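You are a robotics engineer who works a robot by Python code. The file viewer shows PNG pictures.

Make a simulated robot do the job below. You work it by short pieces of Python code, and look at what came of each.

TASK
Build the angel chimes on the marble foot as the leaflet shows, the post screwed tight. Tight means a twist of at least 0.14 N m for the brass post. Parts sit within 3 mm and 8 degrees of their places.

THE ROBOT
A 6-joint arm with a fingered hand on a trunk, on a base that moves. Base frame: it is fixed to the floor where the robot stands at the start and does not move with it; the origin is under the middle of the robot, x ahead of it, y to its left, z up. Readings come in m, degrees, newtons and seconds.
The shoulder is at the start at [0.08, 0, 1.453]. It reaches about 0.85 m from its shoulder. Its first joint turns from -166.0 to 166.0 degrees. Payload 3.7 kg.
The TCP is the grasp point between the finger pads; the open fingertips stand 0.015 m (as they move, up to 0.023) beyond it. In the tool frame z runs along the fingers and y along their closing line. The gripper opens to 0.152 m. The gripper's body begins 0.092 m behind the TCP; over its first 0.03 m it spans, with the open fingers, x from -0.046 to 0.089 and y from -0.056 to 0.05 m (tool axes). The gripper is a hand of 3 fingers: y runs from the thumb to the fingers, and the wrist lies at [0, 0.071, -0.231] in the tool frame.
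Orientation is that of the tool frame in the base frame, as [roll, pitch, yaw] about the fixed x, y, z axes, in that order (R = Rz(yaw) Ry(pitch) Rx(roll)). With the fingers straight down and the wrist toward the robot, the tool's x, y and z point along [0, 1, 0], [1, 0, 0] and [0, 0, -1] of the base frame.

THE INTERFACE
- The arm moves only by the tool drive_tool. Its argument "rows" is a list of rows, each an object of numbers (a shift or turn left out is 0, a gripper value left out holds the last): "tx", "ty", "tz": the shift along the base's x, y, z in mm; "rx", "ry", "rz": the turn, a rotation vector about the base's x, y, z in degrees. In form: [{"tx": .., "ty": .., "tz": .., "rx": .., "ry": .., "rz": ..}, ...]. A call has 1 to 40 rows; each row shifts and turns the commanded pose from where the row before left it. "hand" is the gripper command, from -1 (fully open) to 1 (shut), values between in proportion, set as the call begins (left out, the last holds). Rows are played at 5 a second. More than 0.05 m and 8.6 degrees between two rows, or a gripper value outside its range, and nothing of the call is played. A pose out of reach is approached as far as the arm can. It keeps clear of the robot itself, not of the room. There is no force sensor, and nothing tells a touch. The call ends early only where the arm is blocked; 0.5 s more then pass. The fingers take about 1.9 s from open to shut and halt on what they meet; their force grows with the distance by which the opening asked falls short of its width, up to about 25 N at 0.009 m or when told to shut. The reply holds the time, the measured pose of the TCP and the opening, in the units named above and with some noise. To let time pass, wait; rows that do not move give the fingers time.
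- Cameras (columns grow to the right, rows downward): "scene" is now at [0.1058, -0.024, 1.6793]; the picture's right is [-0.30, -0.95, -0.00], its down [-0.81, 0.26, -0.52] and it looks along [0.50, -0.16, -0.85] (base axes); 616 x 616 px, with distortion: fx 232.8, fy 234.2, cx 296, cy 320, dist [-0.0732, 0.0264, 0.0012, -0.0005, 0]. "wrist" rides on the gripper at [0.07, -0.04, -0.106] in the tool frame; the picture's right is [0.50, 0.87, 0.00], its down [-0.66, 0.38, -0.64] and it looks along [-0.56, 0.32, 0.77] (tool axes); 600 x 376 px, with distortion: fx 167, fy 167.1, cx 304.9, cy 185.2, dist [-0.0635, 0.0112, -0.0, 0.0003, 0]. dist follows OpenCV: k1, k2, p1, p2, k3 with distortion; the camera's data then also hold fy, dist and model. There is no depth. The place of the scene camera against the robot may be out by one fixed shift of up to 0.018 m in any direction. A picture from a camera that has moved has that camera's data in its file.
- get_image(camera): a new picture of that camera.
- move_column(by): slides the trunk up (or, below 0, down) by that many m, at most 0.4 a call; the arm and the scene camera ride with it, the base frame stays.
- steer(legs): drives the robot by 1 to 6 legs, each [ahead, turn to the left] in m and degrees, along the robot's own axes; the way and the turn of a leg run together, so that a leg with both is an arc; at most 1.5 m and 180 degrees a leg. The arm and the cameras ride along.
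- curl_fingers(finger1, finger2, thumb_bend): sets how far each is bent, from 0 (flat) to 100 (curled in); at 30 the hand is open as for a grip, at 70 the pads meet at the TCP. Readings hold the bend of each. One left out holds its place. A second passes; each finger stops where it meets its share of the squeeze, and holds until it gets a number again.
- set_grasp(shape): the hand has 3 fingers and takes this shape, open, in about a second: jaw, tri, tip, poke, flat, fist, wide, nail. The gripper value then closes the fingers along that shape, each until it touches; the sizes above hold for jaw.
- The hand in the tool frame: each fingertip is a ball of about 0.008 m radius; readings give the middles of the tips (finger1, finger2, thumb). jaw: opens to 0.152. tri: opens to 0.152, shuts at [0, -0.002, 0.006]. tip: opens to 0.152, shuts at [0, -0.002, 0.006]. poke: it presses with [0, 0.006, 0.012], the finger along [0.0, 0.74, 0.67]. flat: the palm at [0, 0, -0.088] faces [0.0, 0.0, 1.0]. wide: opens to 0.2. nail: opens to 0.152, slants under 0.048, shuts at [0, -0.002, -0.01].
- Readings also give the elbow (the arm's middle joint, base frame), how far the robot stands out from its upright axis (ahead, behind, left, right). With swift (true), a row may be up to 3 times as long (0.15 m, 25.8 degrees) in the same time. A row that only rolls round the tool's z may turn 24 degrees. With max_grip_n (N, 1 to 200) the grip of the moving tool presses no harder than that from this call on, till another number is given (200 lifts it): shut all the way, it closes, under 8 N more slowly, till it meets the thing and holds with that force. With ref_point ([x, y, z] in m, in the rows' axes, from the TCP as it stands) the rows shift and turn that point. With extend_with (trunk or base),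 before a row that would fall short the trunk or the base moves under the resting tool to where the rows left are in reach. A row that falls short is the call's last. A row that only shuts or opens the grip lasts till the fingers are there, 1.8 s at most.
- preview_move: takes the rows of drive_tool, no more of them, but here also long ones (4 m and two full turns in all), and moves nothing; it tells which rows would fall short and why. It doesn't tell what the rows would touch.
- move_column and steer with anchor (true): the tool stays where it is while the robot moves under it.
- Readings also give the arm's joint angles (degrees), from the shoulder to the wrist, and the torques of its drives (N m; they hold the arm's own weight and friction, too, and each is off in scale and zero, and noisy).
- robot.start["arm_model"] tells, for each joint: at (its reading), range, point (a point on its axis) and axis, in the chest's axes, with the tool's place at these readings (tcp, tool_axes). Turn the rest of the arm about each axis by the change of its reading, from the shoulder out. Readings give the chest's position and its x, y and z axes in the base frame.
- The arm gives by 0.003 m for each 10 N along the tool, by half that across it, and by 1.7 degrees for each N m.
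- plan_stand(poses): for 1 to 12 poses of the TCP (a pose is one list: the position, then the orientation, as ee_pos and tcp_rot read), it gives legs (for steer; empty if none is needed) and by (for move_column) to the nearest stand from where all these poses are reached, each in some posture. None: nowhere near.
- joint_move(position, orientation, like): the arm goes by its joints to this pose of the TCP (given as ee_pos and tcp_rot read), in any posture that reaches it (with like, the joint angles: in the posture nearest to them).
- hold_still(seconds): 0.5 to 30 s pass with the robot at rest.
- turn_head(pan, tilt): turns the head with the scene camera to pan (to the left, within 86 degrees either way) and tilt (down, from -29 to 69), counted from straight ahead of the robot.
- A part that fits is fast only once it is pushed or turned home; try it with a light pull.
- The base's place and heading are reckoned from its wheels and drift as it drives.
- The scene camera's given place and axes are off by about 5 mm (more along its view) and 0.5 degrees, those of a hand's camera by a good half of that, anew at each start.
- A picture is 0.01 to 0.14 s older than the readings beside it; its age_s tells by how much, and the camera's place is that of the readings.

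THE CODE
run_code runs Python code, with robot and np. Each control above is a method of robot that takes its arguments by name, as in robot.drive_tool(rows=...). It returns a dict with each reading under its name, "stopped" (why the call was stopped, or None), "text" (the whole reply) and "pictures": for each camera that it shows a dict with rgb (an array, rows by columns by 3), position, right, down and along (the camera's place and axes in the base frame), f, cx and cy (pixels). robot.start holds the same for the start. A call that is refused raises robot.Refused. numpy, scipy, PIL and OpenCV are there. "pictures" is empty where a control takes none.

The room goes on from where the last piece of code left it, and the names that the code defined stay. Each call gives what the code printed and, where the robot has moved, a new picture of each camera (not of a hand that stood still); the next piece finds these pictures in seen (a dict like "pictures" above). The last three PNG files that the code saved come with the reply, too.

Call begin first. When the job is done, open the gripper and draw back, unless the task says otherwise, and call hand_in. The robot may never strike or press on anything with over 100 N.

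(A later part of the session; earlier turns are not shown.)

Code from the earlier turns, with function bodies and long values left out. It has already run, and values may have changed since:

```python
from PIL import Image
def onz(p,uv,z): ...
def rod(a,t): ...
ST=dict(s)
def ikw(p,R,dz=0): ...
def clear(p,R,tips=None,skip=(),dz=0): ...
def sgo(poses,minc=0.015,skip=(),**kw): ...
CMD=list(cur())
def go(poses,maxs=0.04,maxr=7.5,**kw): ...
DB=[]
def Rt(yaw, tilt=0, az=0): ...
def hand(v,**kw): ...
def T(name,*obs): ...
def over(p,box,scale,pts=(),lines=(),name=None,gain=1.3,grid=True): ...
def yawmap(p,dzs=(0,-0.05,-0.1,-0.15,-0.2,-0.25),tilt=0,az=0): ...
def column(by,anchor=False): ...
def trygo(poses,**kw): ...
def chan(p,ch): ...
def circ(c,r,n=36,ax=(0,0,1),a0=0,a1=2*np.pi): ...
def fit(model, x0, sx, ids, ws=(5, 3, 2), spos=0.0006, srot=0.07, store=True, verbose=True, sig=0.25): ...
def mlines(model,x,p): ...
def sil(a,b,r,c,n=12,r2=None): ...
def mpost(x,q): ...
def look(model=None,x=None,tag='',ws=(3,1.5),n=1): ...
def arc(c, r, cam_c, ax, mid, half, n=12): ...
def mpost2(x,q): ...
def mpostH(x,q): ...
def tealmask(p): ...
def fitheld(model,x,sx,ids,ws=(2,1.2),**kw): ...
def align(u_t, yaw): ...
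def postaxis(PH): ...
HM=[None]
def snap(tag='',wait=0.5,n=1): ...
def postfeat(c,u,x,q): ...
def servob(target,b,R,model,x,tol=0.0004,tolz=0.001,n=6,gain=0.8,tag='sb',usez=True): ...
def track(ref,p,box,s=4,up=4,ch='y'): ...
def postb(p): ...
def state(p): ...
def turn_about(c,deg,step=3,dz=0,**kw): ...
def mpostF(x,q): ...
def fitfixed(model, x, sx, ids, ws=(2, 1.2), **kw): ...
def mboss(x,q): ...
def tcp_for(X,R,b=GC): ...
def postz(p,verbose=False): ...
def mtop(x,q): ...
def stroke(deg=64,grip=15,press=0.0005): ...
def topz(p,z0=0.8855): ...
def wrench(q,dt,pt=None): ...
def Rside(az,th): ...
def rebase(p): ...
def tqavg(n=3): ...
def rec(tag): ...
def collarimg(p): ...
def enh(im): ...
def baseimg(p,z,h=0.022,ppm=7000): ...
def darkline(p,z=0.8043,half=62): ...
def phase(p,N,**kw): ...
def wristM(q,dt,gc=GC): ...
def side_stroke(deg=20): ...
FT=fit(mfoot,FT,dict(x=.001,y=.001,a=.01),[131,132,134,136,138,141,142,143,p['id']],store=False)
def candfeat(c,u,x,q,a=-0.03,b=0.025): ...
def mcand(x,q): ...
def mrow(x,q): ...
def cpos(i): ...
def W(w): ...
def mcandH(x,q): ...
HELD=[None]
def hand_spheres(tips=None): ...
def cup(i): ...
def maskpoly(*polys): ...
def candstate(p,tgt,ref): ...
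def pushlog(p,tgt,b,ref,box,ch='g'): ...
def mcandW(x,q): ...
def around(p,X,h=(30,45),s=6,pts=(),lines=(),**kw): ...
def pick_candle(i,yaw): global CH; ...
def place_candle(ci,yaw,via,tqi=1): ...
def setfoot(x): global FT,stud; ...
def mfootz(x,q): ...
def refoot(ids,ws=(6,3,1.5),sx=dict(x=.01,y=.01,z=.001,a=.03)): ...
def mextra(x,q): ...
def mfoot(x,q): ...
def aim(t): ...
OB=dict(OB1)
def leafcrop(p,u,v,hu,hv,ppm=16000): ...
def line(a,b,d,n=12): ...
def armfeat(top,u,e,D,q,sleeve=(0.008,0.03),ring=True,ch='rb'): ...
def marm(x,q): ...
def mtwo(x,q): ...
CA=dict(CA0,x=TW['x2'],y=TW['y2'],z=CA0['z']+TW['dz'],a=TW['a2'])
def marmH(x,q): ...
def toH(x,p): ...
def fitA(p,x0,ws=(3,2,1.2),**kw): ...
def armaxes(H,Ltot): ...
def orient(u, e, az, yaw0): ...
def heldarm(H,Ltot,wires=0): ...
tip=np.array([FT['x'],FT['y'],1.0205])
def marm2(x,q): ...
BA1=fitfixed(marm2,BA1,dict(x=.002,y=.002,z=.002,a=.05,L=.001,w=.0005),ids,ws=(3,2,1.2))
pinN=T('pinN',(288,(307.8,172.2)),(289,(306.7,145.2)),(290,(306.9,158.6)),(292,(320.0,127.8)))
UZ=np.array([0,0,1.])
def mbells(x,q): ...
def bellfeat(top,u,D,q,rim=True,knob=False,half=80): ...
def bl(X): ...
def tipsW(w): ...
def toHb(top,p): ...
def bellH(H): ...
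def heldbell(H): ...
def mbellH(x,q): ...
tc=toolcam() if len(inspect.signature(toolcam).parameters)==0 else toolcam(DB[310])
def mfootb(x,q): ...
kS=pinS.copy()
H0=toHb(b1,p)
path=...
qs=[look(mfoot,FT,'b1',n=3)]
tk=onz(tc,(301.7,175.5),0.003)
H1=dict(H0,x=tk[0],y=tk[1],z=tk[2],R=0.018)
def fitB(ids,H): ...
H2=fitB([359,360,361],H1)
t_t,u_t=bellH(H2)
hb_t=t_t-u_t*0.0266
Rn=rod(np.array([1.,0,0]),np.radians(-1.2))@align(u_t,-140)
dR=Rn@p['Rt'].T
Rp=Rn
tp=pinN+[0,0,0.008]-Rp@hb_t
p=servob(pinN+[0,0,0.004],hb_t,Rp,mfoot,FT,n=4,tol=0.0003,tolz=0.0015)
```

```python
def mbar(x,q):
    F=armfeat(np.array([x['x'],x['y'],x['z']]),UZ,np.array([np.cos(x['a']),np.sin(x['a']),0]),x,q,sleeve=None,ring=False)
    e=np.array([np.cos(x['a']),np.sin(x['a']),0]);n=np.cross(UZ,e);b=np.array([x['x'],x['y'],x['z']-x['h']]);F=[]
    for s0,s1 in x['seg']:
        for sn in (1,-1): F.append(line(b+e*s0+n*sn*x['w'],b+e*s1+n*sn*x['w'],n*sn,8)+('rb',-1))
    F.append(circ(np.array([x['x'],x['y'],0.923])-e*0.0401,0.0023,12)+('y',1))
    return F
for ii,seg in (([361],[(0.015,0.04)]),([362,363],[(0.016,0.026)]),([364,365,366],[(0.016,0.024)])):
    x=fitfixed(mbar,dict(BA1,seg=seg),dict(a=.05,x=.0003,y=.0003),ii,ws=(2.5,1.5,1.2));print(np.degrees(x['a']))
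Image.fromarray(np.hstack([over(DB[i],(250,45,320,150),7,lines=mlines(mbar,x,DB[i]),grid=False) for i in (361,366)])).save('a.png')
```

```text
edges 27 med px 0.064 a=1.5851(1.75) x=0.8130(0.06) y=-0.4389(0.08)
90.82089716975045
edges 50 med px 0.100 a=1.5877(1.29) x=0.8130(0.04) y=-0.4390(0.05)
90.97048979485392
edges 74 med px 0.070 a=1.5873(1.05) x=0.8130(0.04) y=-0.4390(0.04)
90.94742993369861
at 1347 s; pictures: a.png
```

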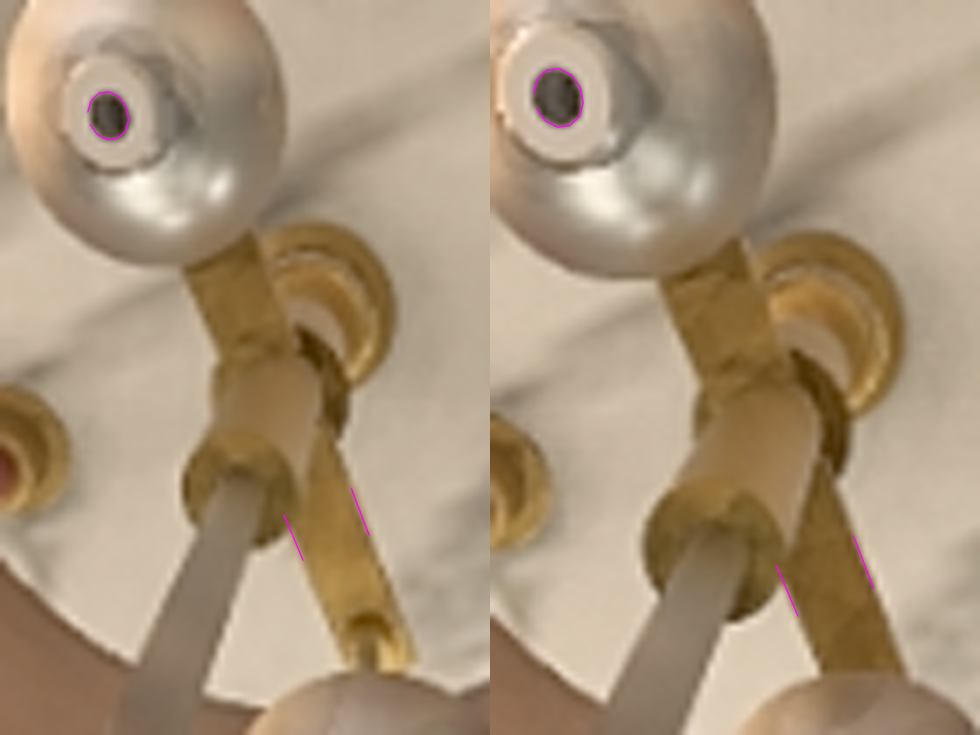

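```python
BA1.update(x=x['x'],y=x['y'],a=x['a']);eb=np.array([np.cos(BA1['a']),np.sin(BA1['a']),0]);c0=np.array([BA1['x'],BA1['y'],0.9143])
pinN=c0+0.0402*eb;pinS=c0-0.0401*eb;print(pinN)
def mfootS(x,q): return mfoot(x,q)+[circ(np.r_[pinS[:2],0.923],0.0023,12)+('y',1)]
p=servob(pinN+[0,0,0.003],hb_t,Rp,mfootS,FT,n=4,tol=0.00035,tolz=0.0015,gain=0.6)
ref=p;t0=p['tq'].copy();box=(296,171,309,183)
for k in range(5):
    go([(CMD[0]+[0,0,-0.0018],CMD[1])])
    p=look(mfootS,FT,'ins');d=pushlog(p,pinN,hb_t,ref,box,ch='y')
    if p['tq'][1]<t0[1]-2.0 or np.abs(d).max()>1.0: break
Image.fromarray(np.hstack([over(q,(270,125,340,195),8,grid=False,lines=mlines(mbellH,H2,q)) for q in (ref,p)])).save('a.png')
```

```text
[ 0.8124 -0.3988  0.9143]
367 sb ee [ 0.8144 -0.3995  0.9492] err mm [-2.8 -1.5  1.5] deg [-0.05 -0.09  0.21] chest [ 0.1332 -0.3556  1.3126]
   off mm [-0.84 -0.04 -1.53] deg [-0.15 -0.01 -0.06]
368 sb ee [ 0.8141 -0.3974  0.9461] err mm [-2.6  0.6 -0.7] deg [-0.05 -0.09  0.21] chest [ 0.1332 -0.3556  1.3126]
   off mm [-1.25 -0.29  0.24] deg [-0.14  0.   -0.06]
369 sb ee [ 0.814  -0.3974  0.9447] err mm [-2.   0.8 -2.3] deg [-0.05 -0.09  0.21] chest [ 0.1332 -0.3556  1.3126]
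   off mm [-0.65 -0.42  1.02] deg [-0.13 -0.01 -0.06]
370 sb ee [ 0.8133 -0.3974  0.9463] err mm [-2.3  1.  -1.3] deg [-0.05 -0.09  0.21] chest [ 0.1332 -0.3556  1.3126]
   off mm [ 0.11 -0.23  0.31] deg [-0.13 -0.03 -0.08]
371 ins ee [ 0.8143 -0.3984  0.944 ] err mm [-1.3  0.  -1.8] deg [-0.05 -0.09  0.21] chest [ 0.1332 -0.3556  1.3126]
   depth [ 0.55 -0.49  1.01] slip px [0.44 0.13] 0.98 lag -0.9 tq [ 0.34 25.76  5.86 -0.62  0.44]
372 ins ee [ 0.8138 -0.3986  0.9419] err mm [-1.8 -0.2 -2.1] deg [-0.05 -0.09  0.21] chest [ 0.1332 -0.3556  1.3126]
   depth [ 0.69 -0.17 -0.91] slip px [0.45 0.19] 0.98 lag -1.0 tq [ 0.43 25.66  5.8  -0.61  0.44]
373 ins ee [ 0.8139 -0.3979  0.9413] err mm [-1.7  0.5 -0.9] deg [-0.05 -0.09  0.21] chest [ 0.1332 -0.3556  1.3126]
   depth [ 0.07 -0.05 -2.74] slip px [0.26 0.07] 0.98 lag -1.0 tq [ 0.47 26.02  5.85 -0.61  0.44]
374 ins ee [ 0.8149 -0.3986  0.9393] err mm [-0.7 -0.2 -1.1] deg [-0.05 -0.09  0.21] chest [ 0.1333 -0.3556  1.3126]
   depth [ 0.63 -0.02 -4.33] slip px [0.34 0.04] 0.97 lag -0.8 tq [ 0.3  25.71  5.86 -0.57  0.45]
375 ins ee [ 0.8129 -0.3975  0.9373] err mm [-2.7  0.9 -1.3] deg [-0.05 -0.09  0.21] chest [ 0.1332 -0.3556  1.3126]
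   depth [-0.21  0.21 -6.12] slip px [0.33 0.  ] 0.95 lag -0.8 tq [ 0.36 25.99  5.7  -0.6   0.41]
at 1358 s; pictures: scene, wrist, a.png
```

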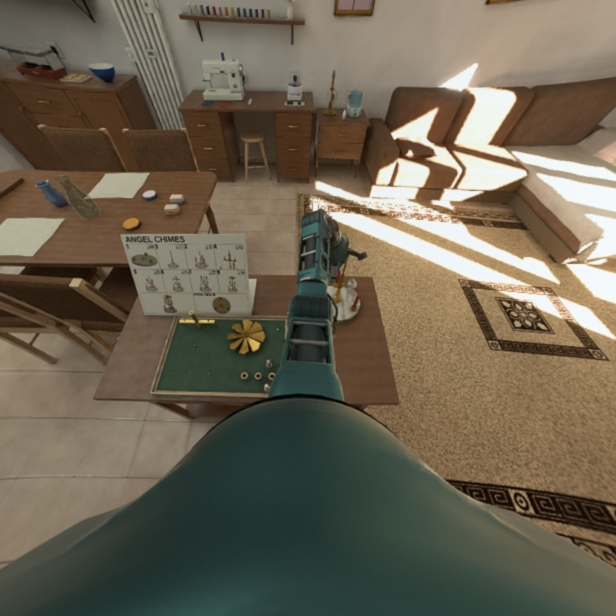

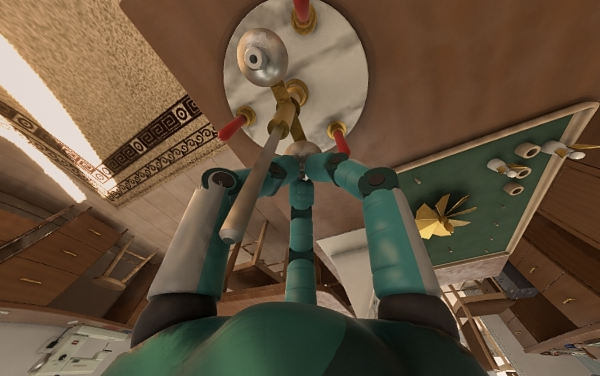

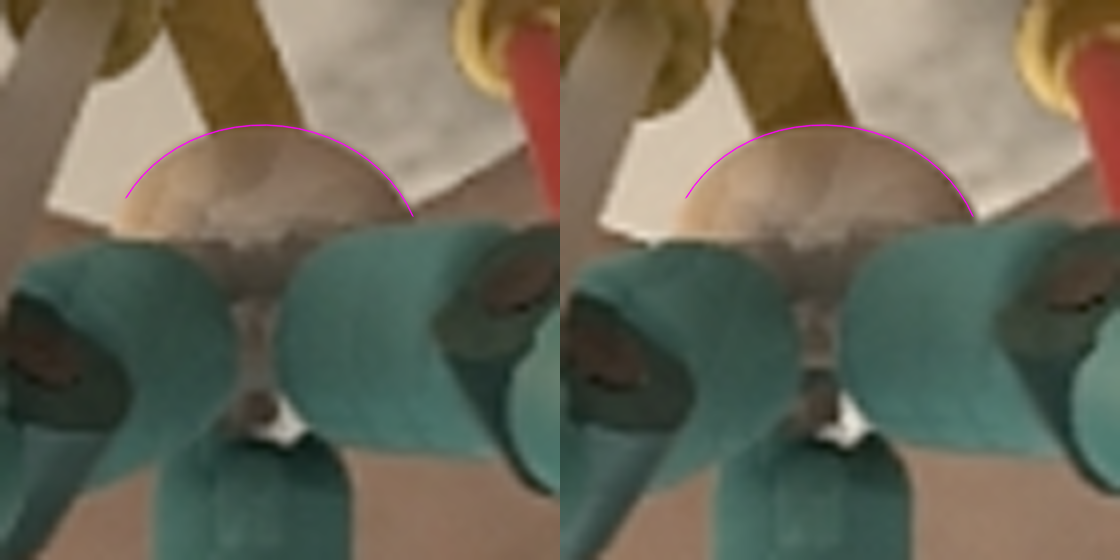

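```python
for dz in (0.004,0.003,0.002,0.0012,0.001,0.001):
    go([(CMD[0]+[0,0,-dz],CMD[1])],maxs=0.002)
    p=look(mfootS,FT,'ins');d=pushlog(p,pinN,hb_t,ref,box,ch='y');cl=clear(p['t'],p['Rt'],None,skip=('bb0','bb1','bb2','bb3'))[0];print('   clear',round(cl,4))
    dep=(p['t']+p['Rt']@hb_t)[2]-pinN[2]
    if p['tq'][1]<t0[1]-1.5 or np.abs(d).max()>1.0 or cl<0.0022 or dep<-0.0172: break
over(p,(170,100,370,376),4,pts=[tip],name='a.png');
```

```text
376 ins ee [ 0.8156 -0.3983  0.9332] err mm [ 0.   0.1 -1.4] deg [-0.05 -0.09  0.21] chest [ 0.1332 -0.3556  1.3126]
   depth [ 0.43  0.12 -9.26] slip px [ 0.56 -0.06] 0.95 lag 0.1 tq [ 0.35 25.86  5.83 -0.57  0.44]
   clear 0.0091
377 ins ee [ 0.8139 -0.398   0.9317] err mm [-1.7  0.4  0.1] deg [-0.05 -0.09  0.21] chest [ 0.1332 -0.3556  1.3126]
   depth [  0.31  -0.28 -13.1 ] slip px [ 0.45 -0.04] 0.95 lag -0.8 tq [ 0.41 25.59  5.98 -0.58  0.44]
   clear 0.0054
378 ins ee [ 0.8129 -0.3975  0.9281] err mm [-2.7  0.9 -1.5] deg [ 0.08 -0.24  0.21] chest [ 0.1332 -0.3557  1.3126]
   depth [ -0.72   0.02 -14.71] slip px [ 0.23 -0.  ] 0.96 lag -0.4 tq [ 0.18 25.87  5.88 -0.44  0.41]
   clear 0.0034
379 ins ee [ 0.8142 -0.3988  0.9273] err mm [-1.4 -0.4 -1.1] deg [ 0.08 -0.24  0.21] chest [ 0.1332 -0.3556  1.3126]
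   depth [ -0.05  -0.32 -15.37] slip px [0.3  0.08] 0.99 lag 0.2 tq [ 0.51 25.55  6.   -0.65  0.45]
   clear 0.003
380 ins ee [ 0.8134 -0.3976  0.9257] err mm [-2.2  0.8 -1.7] deg [ 0.08 -0.24  0.21] chest [ 0.1332 -0.3556  1.3126]
   depth [  0.11  -0.19 -17.2 ] slip px [ 0.33 -0.32] 0.97 lag -0.7 tq [ 0.45 25.77  5.76 -0.64  0.43]
   clear 0.0014
at 1364 s; pictures: scene, wrist, a.png
```

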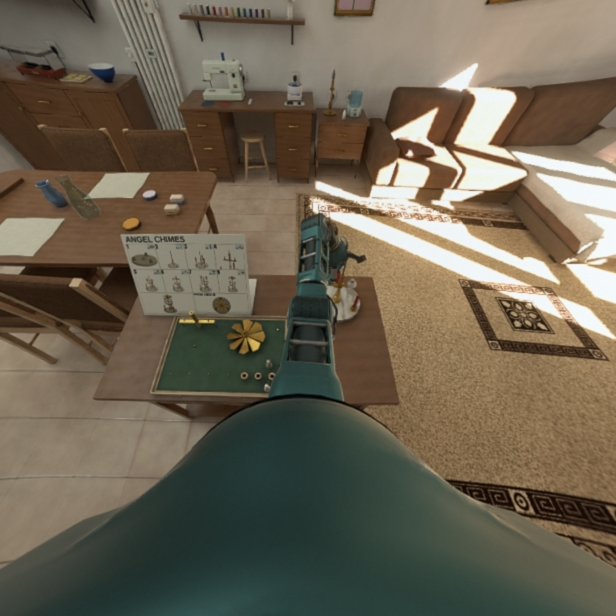

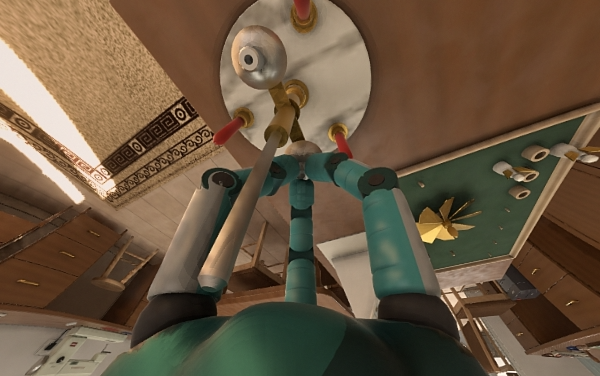

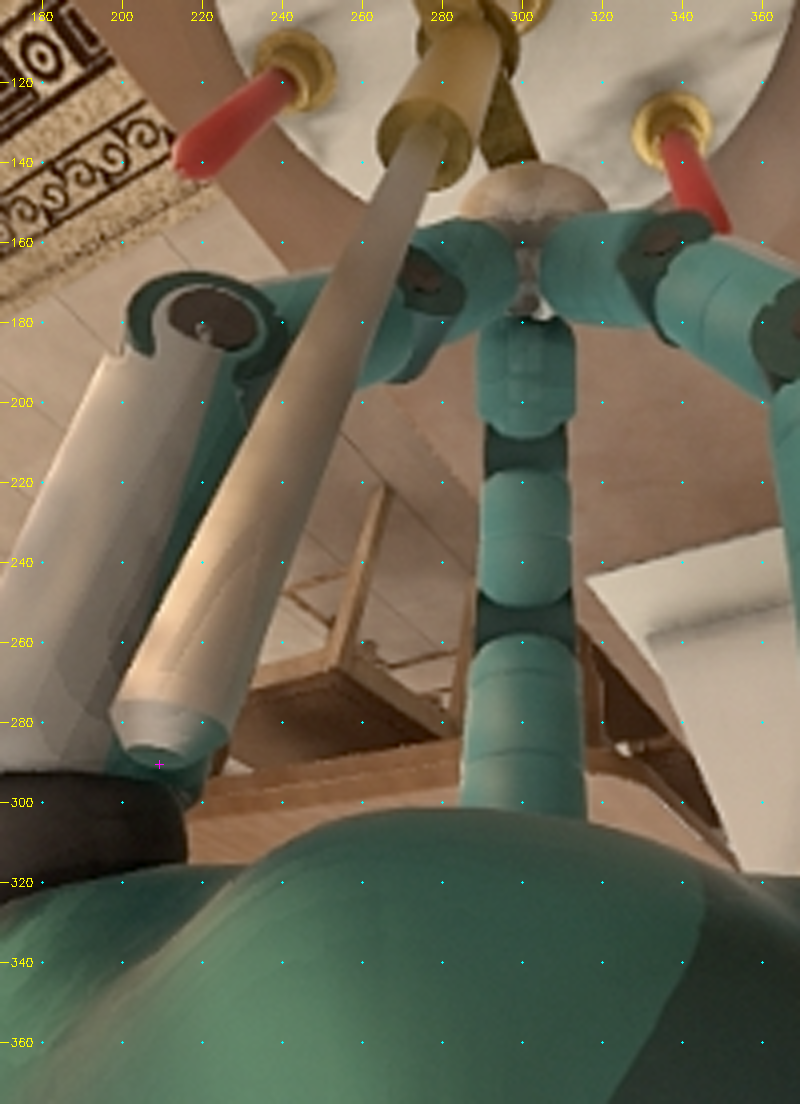

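```python
hand(W(0.0145));pa=look(mfootS,FT,'rel')
hand(W(0.021));pb=look(mfootS,FT,'rel')
HELD[0]=None;HM[0]=None
go([(CMD[0]+[0,0.002,0.02],CMD[1])],maxs=0.007)
OB['bb3']=(pinN[0],pinN[1],0.018,0.924)
sgo([(CMD[0]+[0,0.012,0.03],CMD[1])],minc=0.004);hand(W(0.05));pc=look(mfootS,FT,'rel',n=2)
vs=[pc['id']]
for tpp,R in ((np.array([0.77,-0.37,0.99]),Rt(-150,10,0)),(np.array([0.735,-0.43,0.96]),Rt(-180,25,0))):
    if trygo([(tpp,R)],minc=0.008): vs.append(look(mfoot,FT,'chk',n=2)['id'])
kS=np.r_[pinS[:2],0.923];kN=np.r_[pinN[:2],0.923]
Image.fromarray(np.hstack([over(q,(275,130,330,190),7,grid=False,lines=bl(kN)) for q in (p,pa,pb)])).save('a.png')
Image.fromarray(np.hstack([around(DB[i],(kS+kN)/2-[0,0,0.012],h=(55,65),s=4,lines=bl(kS)+bl(kN)) for i in vs])).save('b.png')
```

```text
381 rel ee [ 0.8133 -0.3977  0.9259] err mm [-2.3  0.7 -1.5] deg [ 0.08 -0.24  0.21] chest [ 0.1331 -0.3556  1.3126]
382 rel ee [ 0.8133 -0.3976  0.9257] err mm [-2.3  0.8 -1.7] deg [ 0.08 -0.24  0.21] chest [ 0.1332 -0.3556  1.3126]
clear 0.017 bb3 margin 30.8 jump 1.3 q_end [   4.   55.    0.   56.  -33.  -84. -132.]
383 rel ee [ 0.813  -0.3835  0.976 ] err mm [-2.6  0.9 -1.4] deg [ 0.01 -0.17  0.11] chest [ 0.1332 -0.3556  1.3126]
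clear 0.009 post margin 19.0 jump 6.9 q_end [   3.   42.    0.   85.  -35.  -96. -126.]
384 chk ee [ 0.7699 -0.3706  0.9906] err mm [-0.1 -0.6  0.6] deg [-0.13  0.1   0.01] chest [ 0.1327 -0.3555  1.3126]
clear 0.023 post margin 15.0 jump 2.4 q_end [   9.   29.    0.   99.  -39. -100.  -99.]
385 chk ee [ 0.7336 -0.431   0.9619] err mm [-1.4 -1.   1.9] deg [-0.27 -0.2   0.27] chest [ 0.1331 -0.3557  1.3126]
at 1373 s; pictures: scene, wrist, a.png, b.png
```

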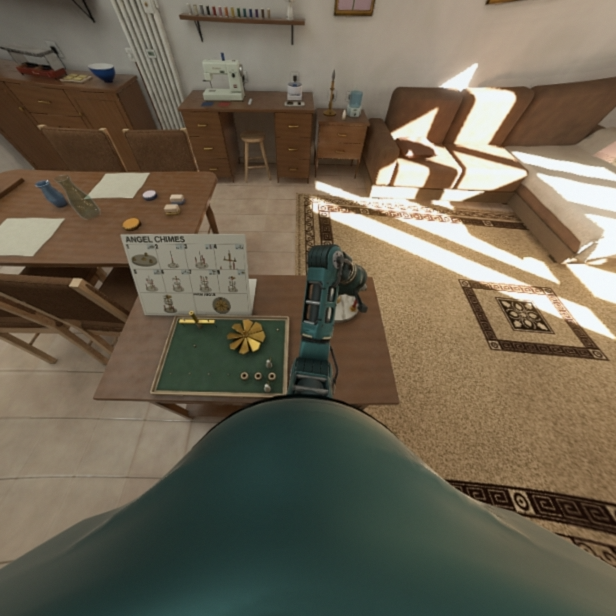

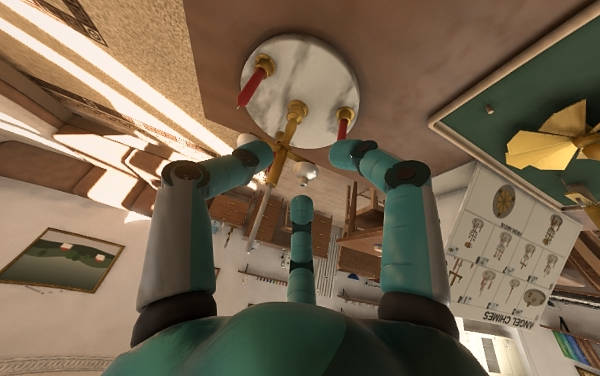

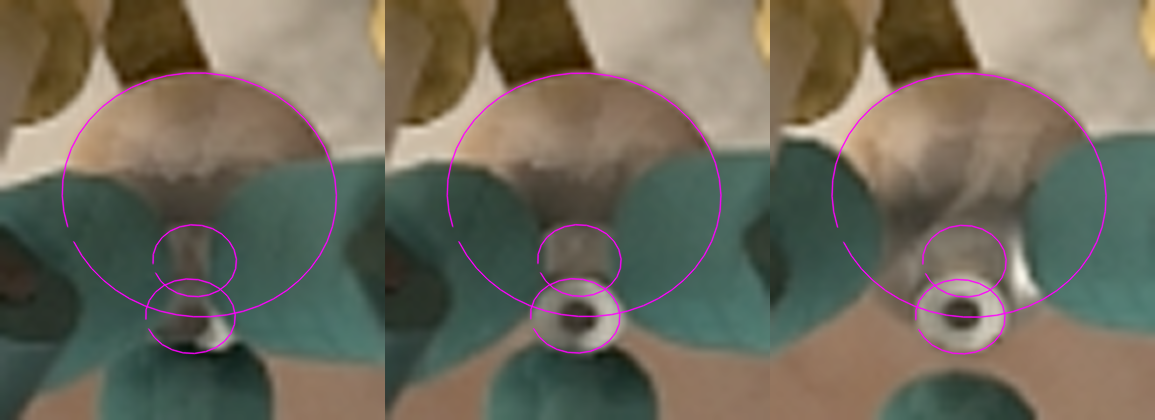

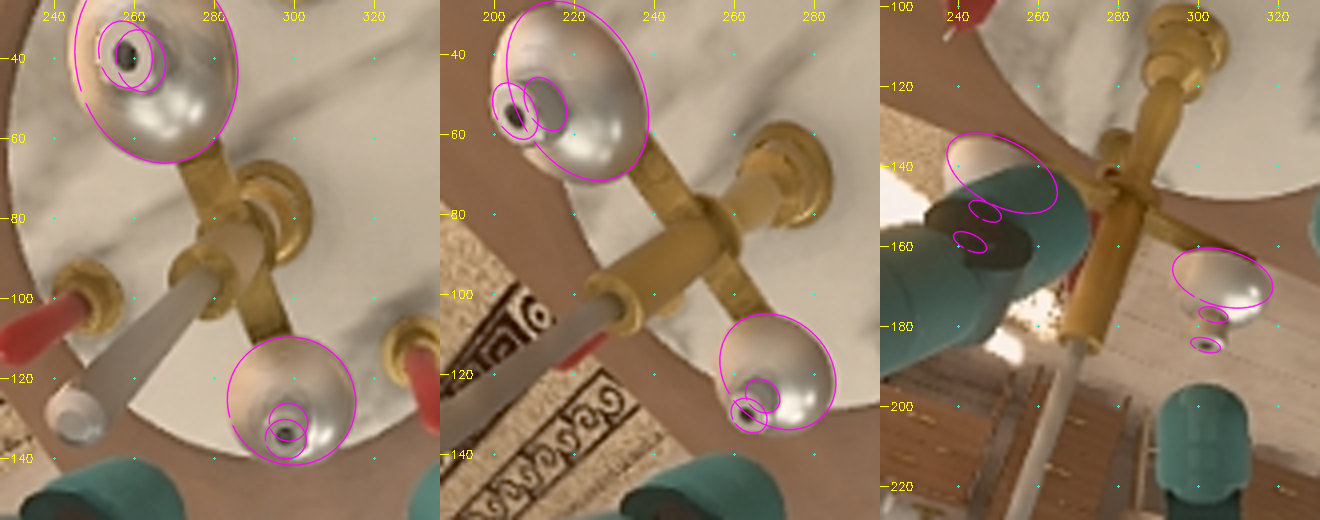

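```python
print(CA)
yawmap((0.63,0.059,0.885),dzs=(0,-0.04));yawmap((0.63,0.059,0.96),dzs=(0,-0.04));yawmap((tip[0],tip[1],1.0),dzs=(0,-0.04));yawmap((tip[0],tip[1],1.11),dzs=(0,-0.04))
sgo([(np.array([0.68,-0.38,0.96]),Rt(-150,14,0)),(np.array([0.60,-0.2,0.95]),Rt(-120,8,20)),(np.array([0.58,0.0,0.95]),Rt(-95,5,20))])
p=look(None,None,'car')
over(p,(0,0,600,376),2,lines=mlines(marm,CA,p),name='a.png');
```

```text
{'x': np.float64(0.6302685625587875), 'y': np.float64(0.058910989228869455), 'z': np.float64(0.8840388499394292), 'a': np.float64(1.6786961744665267), 'ri': np.float64(0.003250494594884882), 'ro': np.float64(0.006708732578713767), 'h': np.float64(0.054481921765052205), 'w': np.float64(0.0057688606332836736), 'L': np.float64(0.06403609067865063), 't': np.float64(0.0012244272047459031)}
  dz 0 [[-125, -55], [-35, 30]]
  dz -0.04 [[-135, -60], [-35, 40]]
  dz 0 [[-140, -60], [-30, 50]]
  dz -0.04 [[-145, -60], [-30, 55]]
  dz 0 [[-180, -110], [-85, -20]]
  dz -0.04 [[-180, -110], [-85, -15]]
  dz 0 [[-180, -115], [-80, -15]]
  dz -0.04 [[-180, -115], [-80, -20]]
clear 0.049 bb3 margin 10.4 jump 3.0 q_end [ -44.   33.    0.   95.  -34.  -96. -136.]
386 car ee [0.5758 0.0019 0.9486] err mm [-4.2  1.9 -1.4] deg [0.09 0.03 0.32] chest [ 0.1331 -0.3551  1.3126]
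at 1377 s; pictures: scene, wrist, a.png
```

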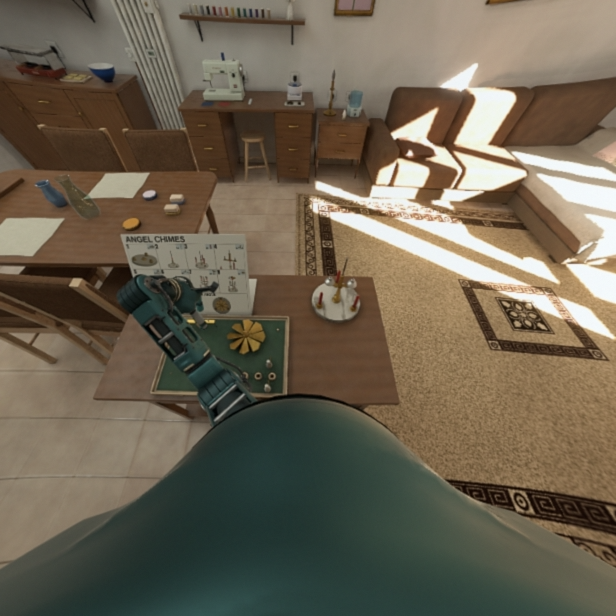

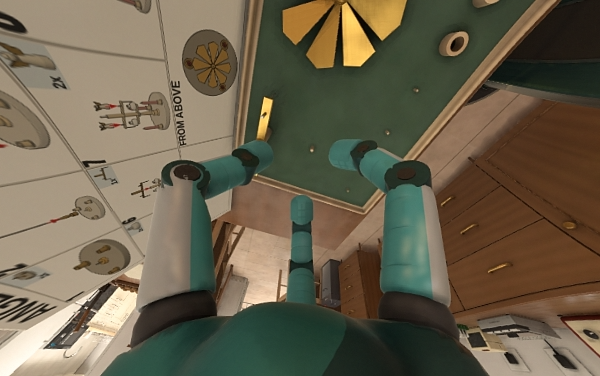

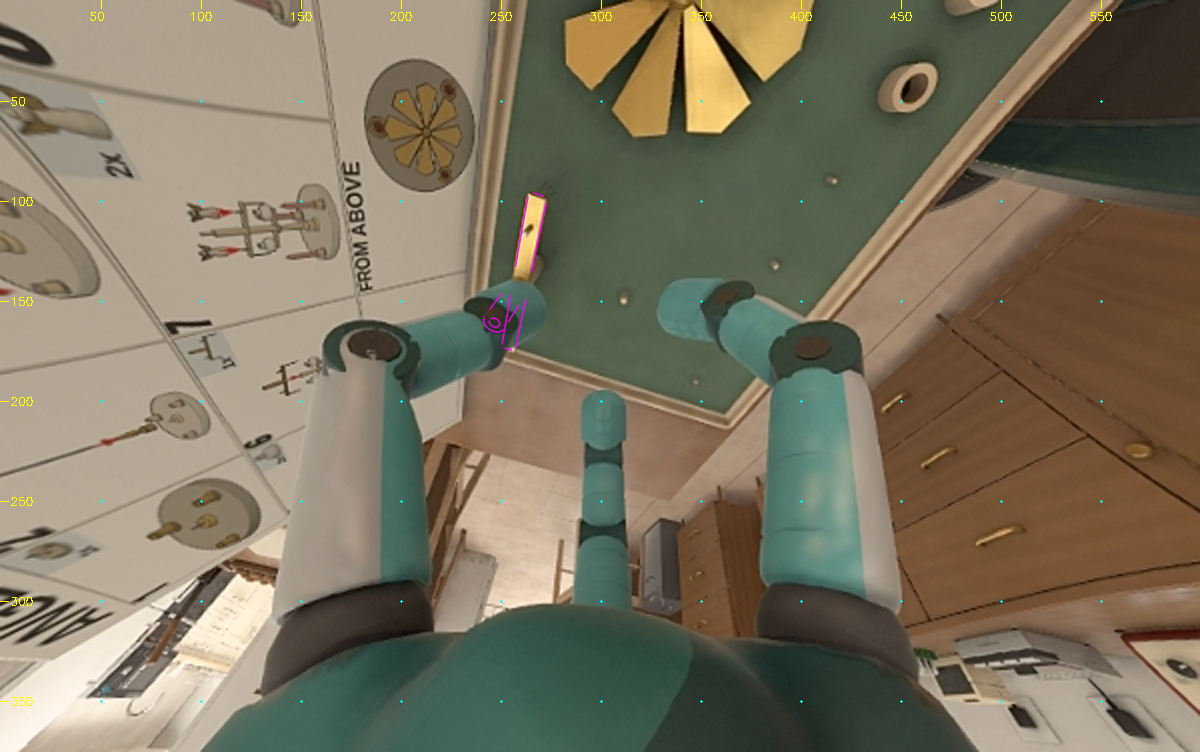

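```python
vs=[]
for tpp,R in (([0.615,0.085,0.93],Rt(-120)),([0.60,0.06,0.925],Rt(-70)),([0.575,0.05,0.90],Rt(-130,20,20)),([0.63,0.07,0.915],Rt(-118))):
    up=np.r_[CMD[0][:2],max(CMD[0][2],0.93)]
    if trygo([(up,CMD[1]),(np.r_[tpp[:2],max(0.93,tpp[2])],R),(np.array(tpp),R)],minc=0.012): vs.append(look(None,None,'car',n=2)['id'])
CA=fit(marm,CA,dict(x=.003,y=.003,z=.002,a=.05,h=.001),vs,ws=(4,2,1.2),verbose=2)
ct=np.array([CA['x'],CA['y'],CA['z']])
ims=[around(DB[i],ct-[0,0,0.05],h=(65,65),s=5,lines=mlines(marm,CA,DB[i])) for i in vs]
while len(ims)<4: ims.append(ims[0]*0)
Image.fromarray(np.vstack([np.hstack(ims[:2]),np.hstack(ims[2:])])).save('a.png')
```

```text
clear 0.032 carr margin 18.6 jump 11.0 q_end [-46.  61.   0.  35. -39. -90. -98.]
clock: 1378.4
ee_pos: [0.6147, 0.0787, 0.9299]
tcp_rot: [-179.7, -0.6, -118.6]
gripper_width: 0.0488
shape: jaw
bend: [57.0, 57.0, 57.0]
fingertips: [[0.0289, 0.0167, 0.005], [-0.0289, 0.0158, 0.0067], [-0.0004, -0.033, 0.0056]]
joint angles: [-46.3, 59.3, 0.0, 38.4, -39.1, -90.9, -100.4]
joint torques: [0.21, 25.78, 0.34, 5.73, -0.69, 0.06, -0.02]
elbow: [0.3981, -0.1208, 1.165]
out of reach, approached as far as the arm can: row 5 (row 5: the arm is stretched; short by 0.006 m and 2.0 degrees)
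joints allow a turn about the tool's z of: [0.0, -70.0]
trunk travel left (down, up): [-0.673, 0.167]
robot x, y, heading: [0.137, -0.3807, 7.6]
stands out: [0.6, 0.268, 0.501, 0.305]
chest position: [0.133, -0.3555, 1.3126]
chest axes: [[0.9914, 0.1307, 0.0], [-0.1307, 0.9912, -0.0208], [-0.0027, 0.0206, 0.9998]]
head pan, tilt: [-0.1, 58.1]
387 car ee [0.6146 0.0786 0.9298] err mm [-0.1 -0.1 -0.1] deg [0. 0. 0.] chest [ 0.1331 -0.3555  1.3126]
clear 0.026 carr margin 19.5 jump 3.9 q_end [ -43.   41.    0.   75.  -18.  -80. -152.]
388 car ee [0.5975 0.0598 0.9256] err mm [-2.5 -0.2  0.6] deg [0.47 0.17 0.1 ] chest [ 0.1331 -0.3554  1.3126]
clear 0.029 carr margin 13.1 jump 3.0 q_end [-53.  35.   0.  76. -52. -99. -87.]
389 car ee [0.5699 0.0505 0.9011] err mm [-5.1  0.5  1.1] deg [ 0.42 -0.55  0.48] chest [ 0.1332 -0.3553  1.3126]
clear 0.025 carr margin 13.1 jump 9.0 q_end [ -44.   59.    0.   36.  -38.  -87. -100.]
clock: 1387.1
ee_pos: [0.627, 0.0723, 0.9219]
tcp_rot: [179.7, -0.2, -118.1]
gripper_width: 0.0488
shape: jaw
bend: [57.0, 57.0, 57.0]
fingertips: [[0.0289, 0.0167, 0.005], [-0.0289, 0.0158, 0.0067], [-0.0004, -0.033, 0.0056]]
joint angles: [-44.7, 59.1, 0.0, 37.2, -38.3, -88.2, -101.0]
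joint torques: [-0.03, 26.89, 0.31, 5.47, -0.76, 0.16, 0.01]
elbow: [0.4099, -0.1234, 1.1637]
out of reach, approached as far as the arm can: row 6 (row 6: the arm is stretched; short by 0.006 m and 0.0 degrees)
joints allow a turn about the tool's z of: [0.0, -60.0]
trunk travel left (down, up): [-0.673, 0.167]
robot x, y, heading: [0.137, -0.3807, 7.6]
stands out: [0.611, 0.268, 0.488, 0.305]
chest position: [0.1329, -0.3556, 1.3126]
chest axes: [[0.9914, 0.1307, 0.0001], [-0.1307, 0.9912, -0.0207], [-0.0028, 0.0205, 0.9998]]
head pan, tilt: [-0.1, 58.1]
390 car ee [0.6264 0.0726 0.9214] err mm [-0.6  0.3 -0.5] deg [-0.05 -0.09  0.  ] chest [ 0.133  -0.3555  1.3126]
edges 279 med px 0.129 x=0.6310(0.31) y=0.0583(0.31) z=0.8839(0.36) a=1.6786(1.04) h=0.0544(0.28)
[[-0.28  0.16 -0.44  0.03  0.04 -0.01]
 [ 0.02  0.27  0.01 -0.01  0.01  0.02]
 [ 0.13 -0.13  0.02  0.02 -0.01 -0.03]
 [ 0.11 -0.27  0.41  0.    0.    0.02]]
at 1388 s; pictures: scene, wrist, a.png
```

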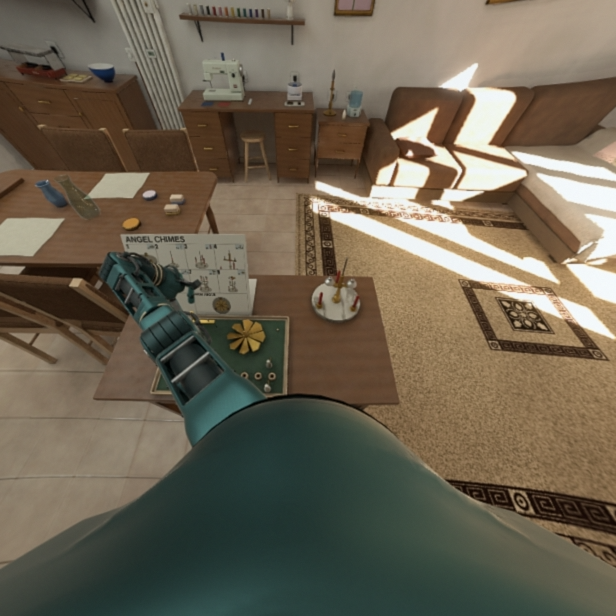

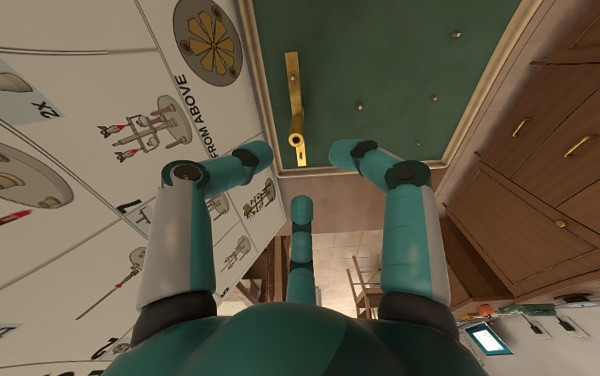

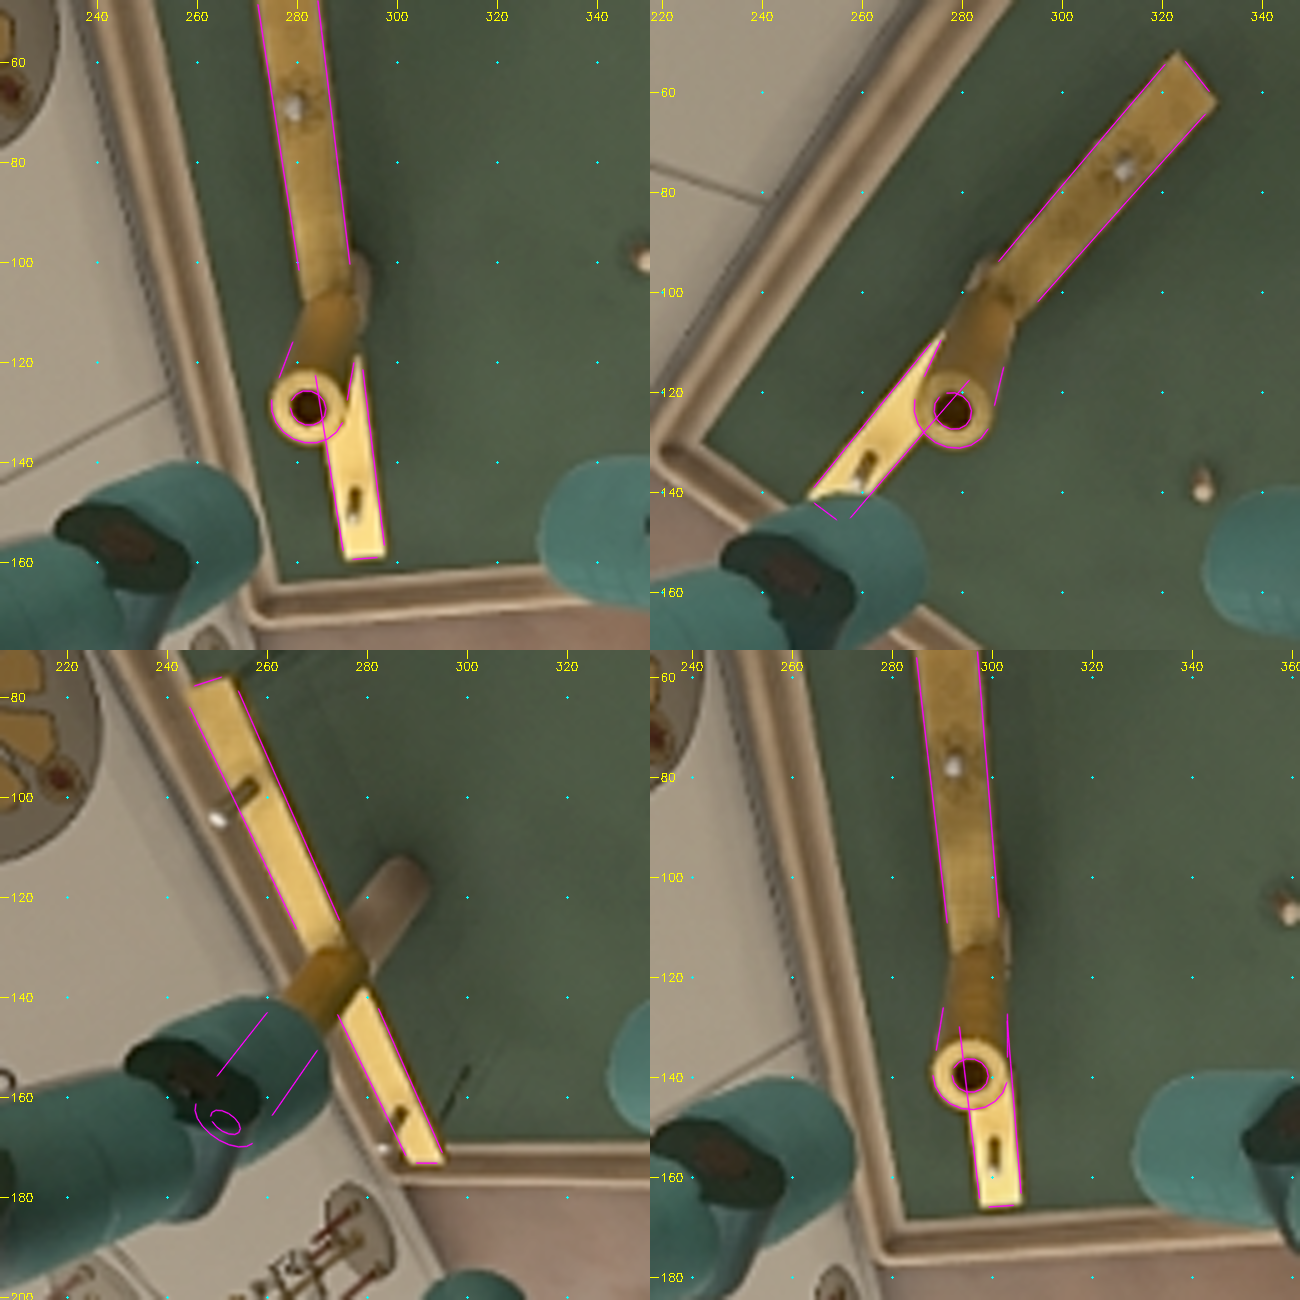

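```python
cS=T('cS',(387,(279.3,69.0)),(388,(312.3,75.3)),(389,(250.0,104.4)),(390,(292.3,77.7)))
cN=T('cN',(387,(291.6,151.3)),(388,(259.6,138.3)),(389,(283.2,170.3)),(390,(300.6,159.0)))
print(np.linalg.norm(cS-cN)/2,(cS+cN)/2-ct)
OB['carr']=(ct[0],ct[1],0.007,0.885)
for dz in (0,-0.03,-0.06,-0.09):
    print(dz,[(y,ikw(ct+[0,0,0.002],Rt(y),dz)[0].round()[[3,5]].tolist() if ikw(ct+[0,0,0.002],Rt(y),dz)[0] is not None else None) for y in (-125,-120,-115,-110)],[ikw(np.r_[tip[:2],z],Rt(-122),dz)[0].round()[[3,5,6]].tolist() for z in (1.0,1.13)])
```

```text
cS [0.6357 0.0146 0.8439] [[-0.2, 0.3], [0.3, 0.3], [-0.0, -0.3], [-0.2, 0.1]]
cN [0.6257 0.1018 0.8447] [[-0.2, 0.1], [-0.2, 0.3], [-0.1, -0.2], [0.2, -0.2]]
0.04386084556249976 [-0.0003 -0.0001 -0.0397]
0 [(-125, [24.0, -83.0]), (-120, [33.0, -84.0]), (-115, [38.0, -83.0]), (-110, [43.0, -82.0])] [[64.0, -81.0, -156.0], [66.0, -96.0, -160.0]]
-0.03 [(-125, [36.0, -91.0]), (-120, [41.0, -90.0]), (-115, [46.0, -88.0]), (-110, [49.0, -87.0])] [[66.0, -85.0, -157.0], [64.0, -98.0, -161.0]]
-0.06 [(-125, [43.0, -96.0]), (-120, [47.0, -94.0]), (-115, [51.0, -93.0]), (-110, [54.0, -91.0])] [[67.0, -89.0, -158.0], [62.0, -99.0, -162.0]]
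-0.09 [(-125, [47.0, -100.0]), (-120, [51.0, -98.0]), (-115, [54.0, -97.0]), (-110, [57.0, -95.0])] [[67.0, -92.0, -159.0], [59.0, -100.0, -162.0]]
at 1388 s; pictures: none, as the robot has not moved
```

```python
sgo([(np.array([0.60,0.03,0.955]),Rt(-115))])
column(-0.04,anchor=True)
hand(W(0.028))
Rg=Rt(-120);TT=np.array([0.0002,0.0002,-0.0035])
sgo([(ct-Rg@TT+[0,0,0.03],Rg)],minc=0.006)
p=servob(ct+[0,0,0.03],TT,Rg,marm,CA,n=1,tol=0.001,tolz=0.002)
go([(CMD[0]+[0,0,-0.028],CMD[1])],maxs=0.007)
p=servob(ct,TT,Rg,marm,CA,n=3,tol=0.0005,tolz=0.001,gain=0.7)
CH0=toH(CA,p);print(armaxes(CH0,0.058))
over(p,(250,60,350,210),6,lines=mlines(marm,CA,p),name='a.png');
```

```text
clear 0.030 carr margin 12.6 jump 6.9 q_end [ -44.   47.    0.   71.  -39. -102. -117.]
t 1390.7 pos [0.5982, 0.0311, 0.9567] rot [-179.8, 0.8, -115.0] w 0.0488 bend [57.0, 57.0, 57.0] q [-44.1, 48.8, 0.0, 75.1, -39.9, -106.8, -120.7] chest [0.1323, -0.357, 1.2754]
clear 0.014 carr margin 9.6 jump 5.5 q_end [ -44.   58.    0.   46.  -39.  -94. -105.]
391 sb ee [0.6334 0.0564 0.9101] err mm [ 2.2 -2.  -0.3] deg [-0.3   0.29  0.1 ] chest [ 0.1322 -0.357   1.2753]
   off mm [-1.94  1.82 -0.12] deg [ 0.29 -0.32 -0.11]
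392 sb ee [0.6299 0.0586 0.9112] err mm [ 0.2 -1.2  0.9] deg [-0.3   0.29  0.1 ] chest [ 0.1322 -0.3571  1.2753]
   off mm [ 0.63 -0.04 -1.25] deg [ 0.31 -0.31 -0.12]
393 sb ee [0.6318 0.0579 0.882 ] err mm [ 2.1 -1.9 -0.3] deg [-0.07  0.27  0.1 ] chest [ 0.1322 -0.3571  1.2753]
   off mm [-0.33 -0.1  -2.06] deg [ 0.09 -0.28 -0.13]
394 sb ee [0.6294 0.0583 0.8806] err mm [-0.1 -1.5 -0.3] deg [-0.16  0.32  0.1 ] chest [ 0.1322 -0.357   1.2753]
   off mm [ 0.94 -0.19 -0.34] deg [ 0.16 -0.32 -0.12]
395 sb ee [0.6301 0.0599 0.8819] err mm [-0.   0.3  1.2] deg [-0.3   0.29  0.3 ] chest [ 0.1322 -0.3571  1.2753]
   off mm [-0.56 -1.   -0.35] deg [ 0.28 -0.31 -0.31]
396 sb ee [0.6298 0.0584 0.8795] err mm [ 0.1 -0.5 -0.9] deg [-0.3   0.29  0.3 ] chest [ 0.1322 -0.357   1.2753]
   off mm [ 0.14 -0.74  0.48] deg [ 0.3  -0.31 -0.31]
(array([ 0.0004, -0.0004,  0.054 ]), array([ 0.0073,  0.0022, -1.    ]), array([-0.8103,  0.5859, -0.0046]))
at 1401 s; pictures: scene, wrist, a.png
```

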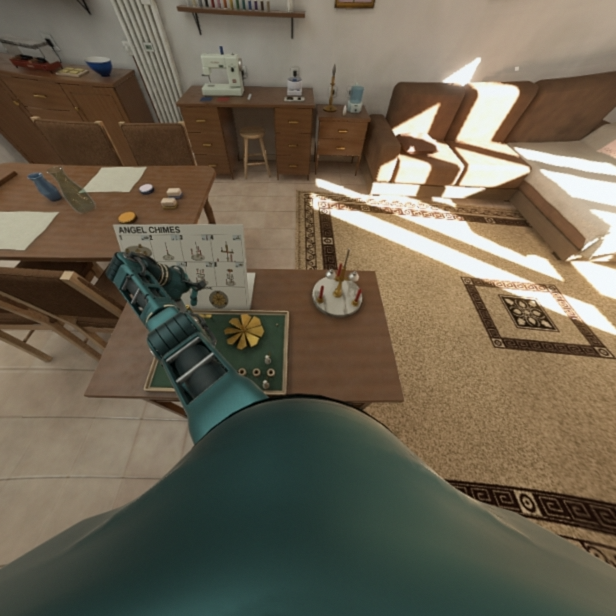

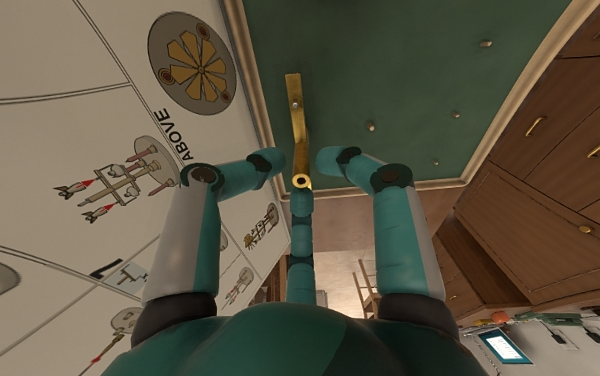

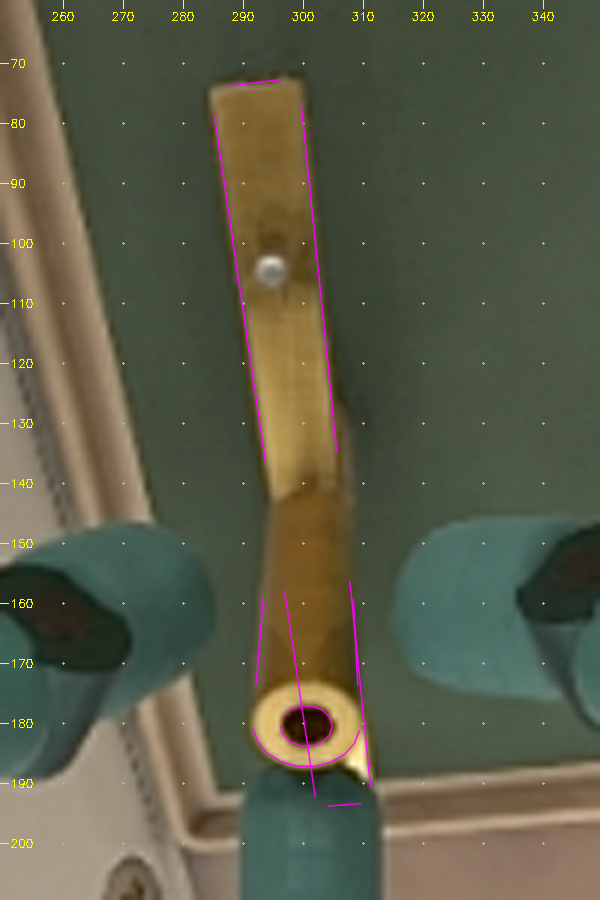

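```python
hand(W(0.0185));pa=look(None,None,'car')
hand(W(0.0105));pb=look(None,None,'car');print(ST['gripper_width'],ST['fingertips'],pb['tq'])
qs=[pb]
for dz in (0.004,0.008,0.012,0.016,0.02):
    go([(CMD[0]+[0,0,dz],CMD[1])],maxs=0.005);q=look(None,None,'car');qs.append(q)
    d,sc=track(pb,q,(288,95,302,112),s=8,ch='y');print('   pin slip',d.round(2),round(sc,2),q['tq'])
    if np.abs(d).max()>4: break
Image.fromarray(np.hstack([over(q,(275,62,325,200),5,grid=False,lines=mlines(marmH,CH0,q)) for q in (pa,pb,qs[2],qs[-2],qs[-1])])).save('a.png')
```

```text
397 car ee [0.6298 0.0576 0.8803] err mm [ 0.1 -1.3 -0.1] deg [-0.3   0.29  0.3 ] chest [ 0.1322 -0.357   1.2753]
398 car ee [0.63   0.0577 0.8799] err mm [ 0.3 -1.2 -0.5] deg [-0.3   0.29  0.3 ] chest [ 0.1323 -0.3569  1.2753]
0.0127 [[0.0112, 0.0066, 0.0052], [-0.0112, 0.0058, 0.0054], [0.0001, -0.0119, 0.0051]] [ 0.28 27.12  0.31  5.8  -0.75  0.14  0.01]
399 car ee [0.6299 0.0585 0.8836] err mm [ 0.2 -0.4 -0.8] deg [-0.38  0.34  0.3 ] chest [ 0.1323 -0.357   1.2753]
   pin slip [-0.39  0.04] 0.93 [ 0.35 26.83  0.36  5.66 -0.72  0.13  0.01]
400 car ee [0.6292 0.0577 0.8936] err mm [-0.5 -1.2  1.2] deg [0.01 0.22 0.2 ] chest [ 0.1324 -0.3569  1.2753]
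   pin slip [ 0.12 -0.12] 0.94 [ 0.3  26.58  0.38  5.72 -0.76  0.16  0.02]
401 car ee [0.6305 0.0573 0.9033] err mm [ 0.8 -1.6 -1.1] deg [-0.04  0.14  0.2 ] chest [ 0.1323 -0.3569  1.2753]
   pin slip [ 0.14 -0.55] 0.93 [ 0.3  27.03  0.37  5.63 -0.74  0.18  0.01]
402 car ee [0.6299 0.0582 0.9198] err mm [ 0.2 -0.7 -0.6] deg [0.  0.  0.2] chest [ 0.1323 -0.3569  1.2753]
   pin slip [-0.14 -0.23] 0.91 [ 0.39 26.32  0.43  5.8  -0.72  0.21  0.02]
403 car ee [0.6306 0.0569 0.9415] err mm [ 0.9 -2.   1.1] deg [0.  0.  0.2] chest [ 0.1323 -0.3569  1.2753]
   pin slip [-0.05  0.02] 0.86 [ 0.35 27.23  0.39  5.51 -0.7   0.26  0.02]
at 1412 s; pictures: scene, wrist, a.png
```

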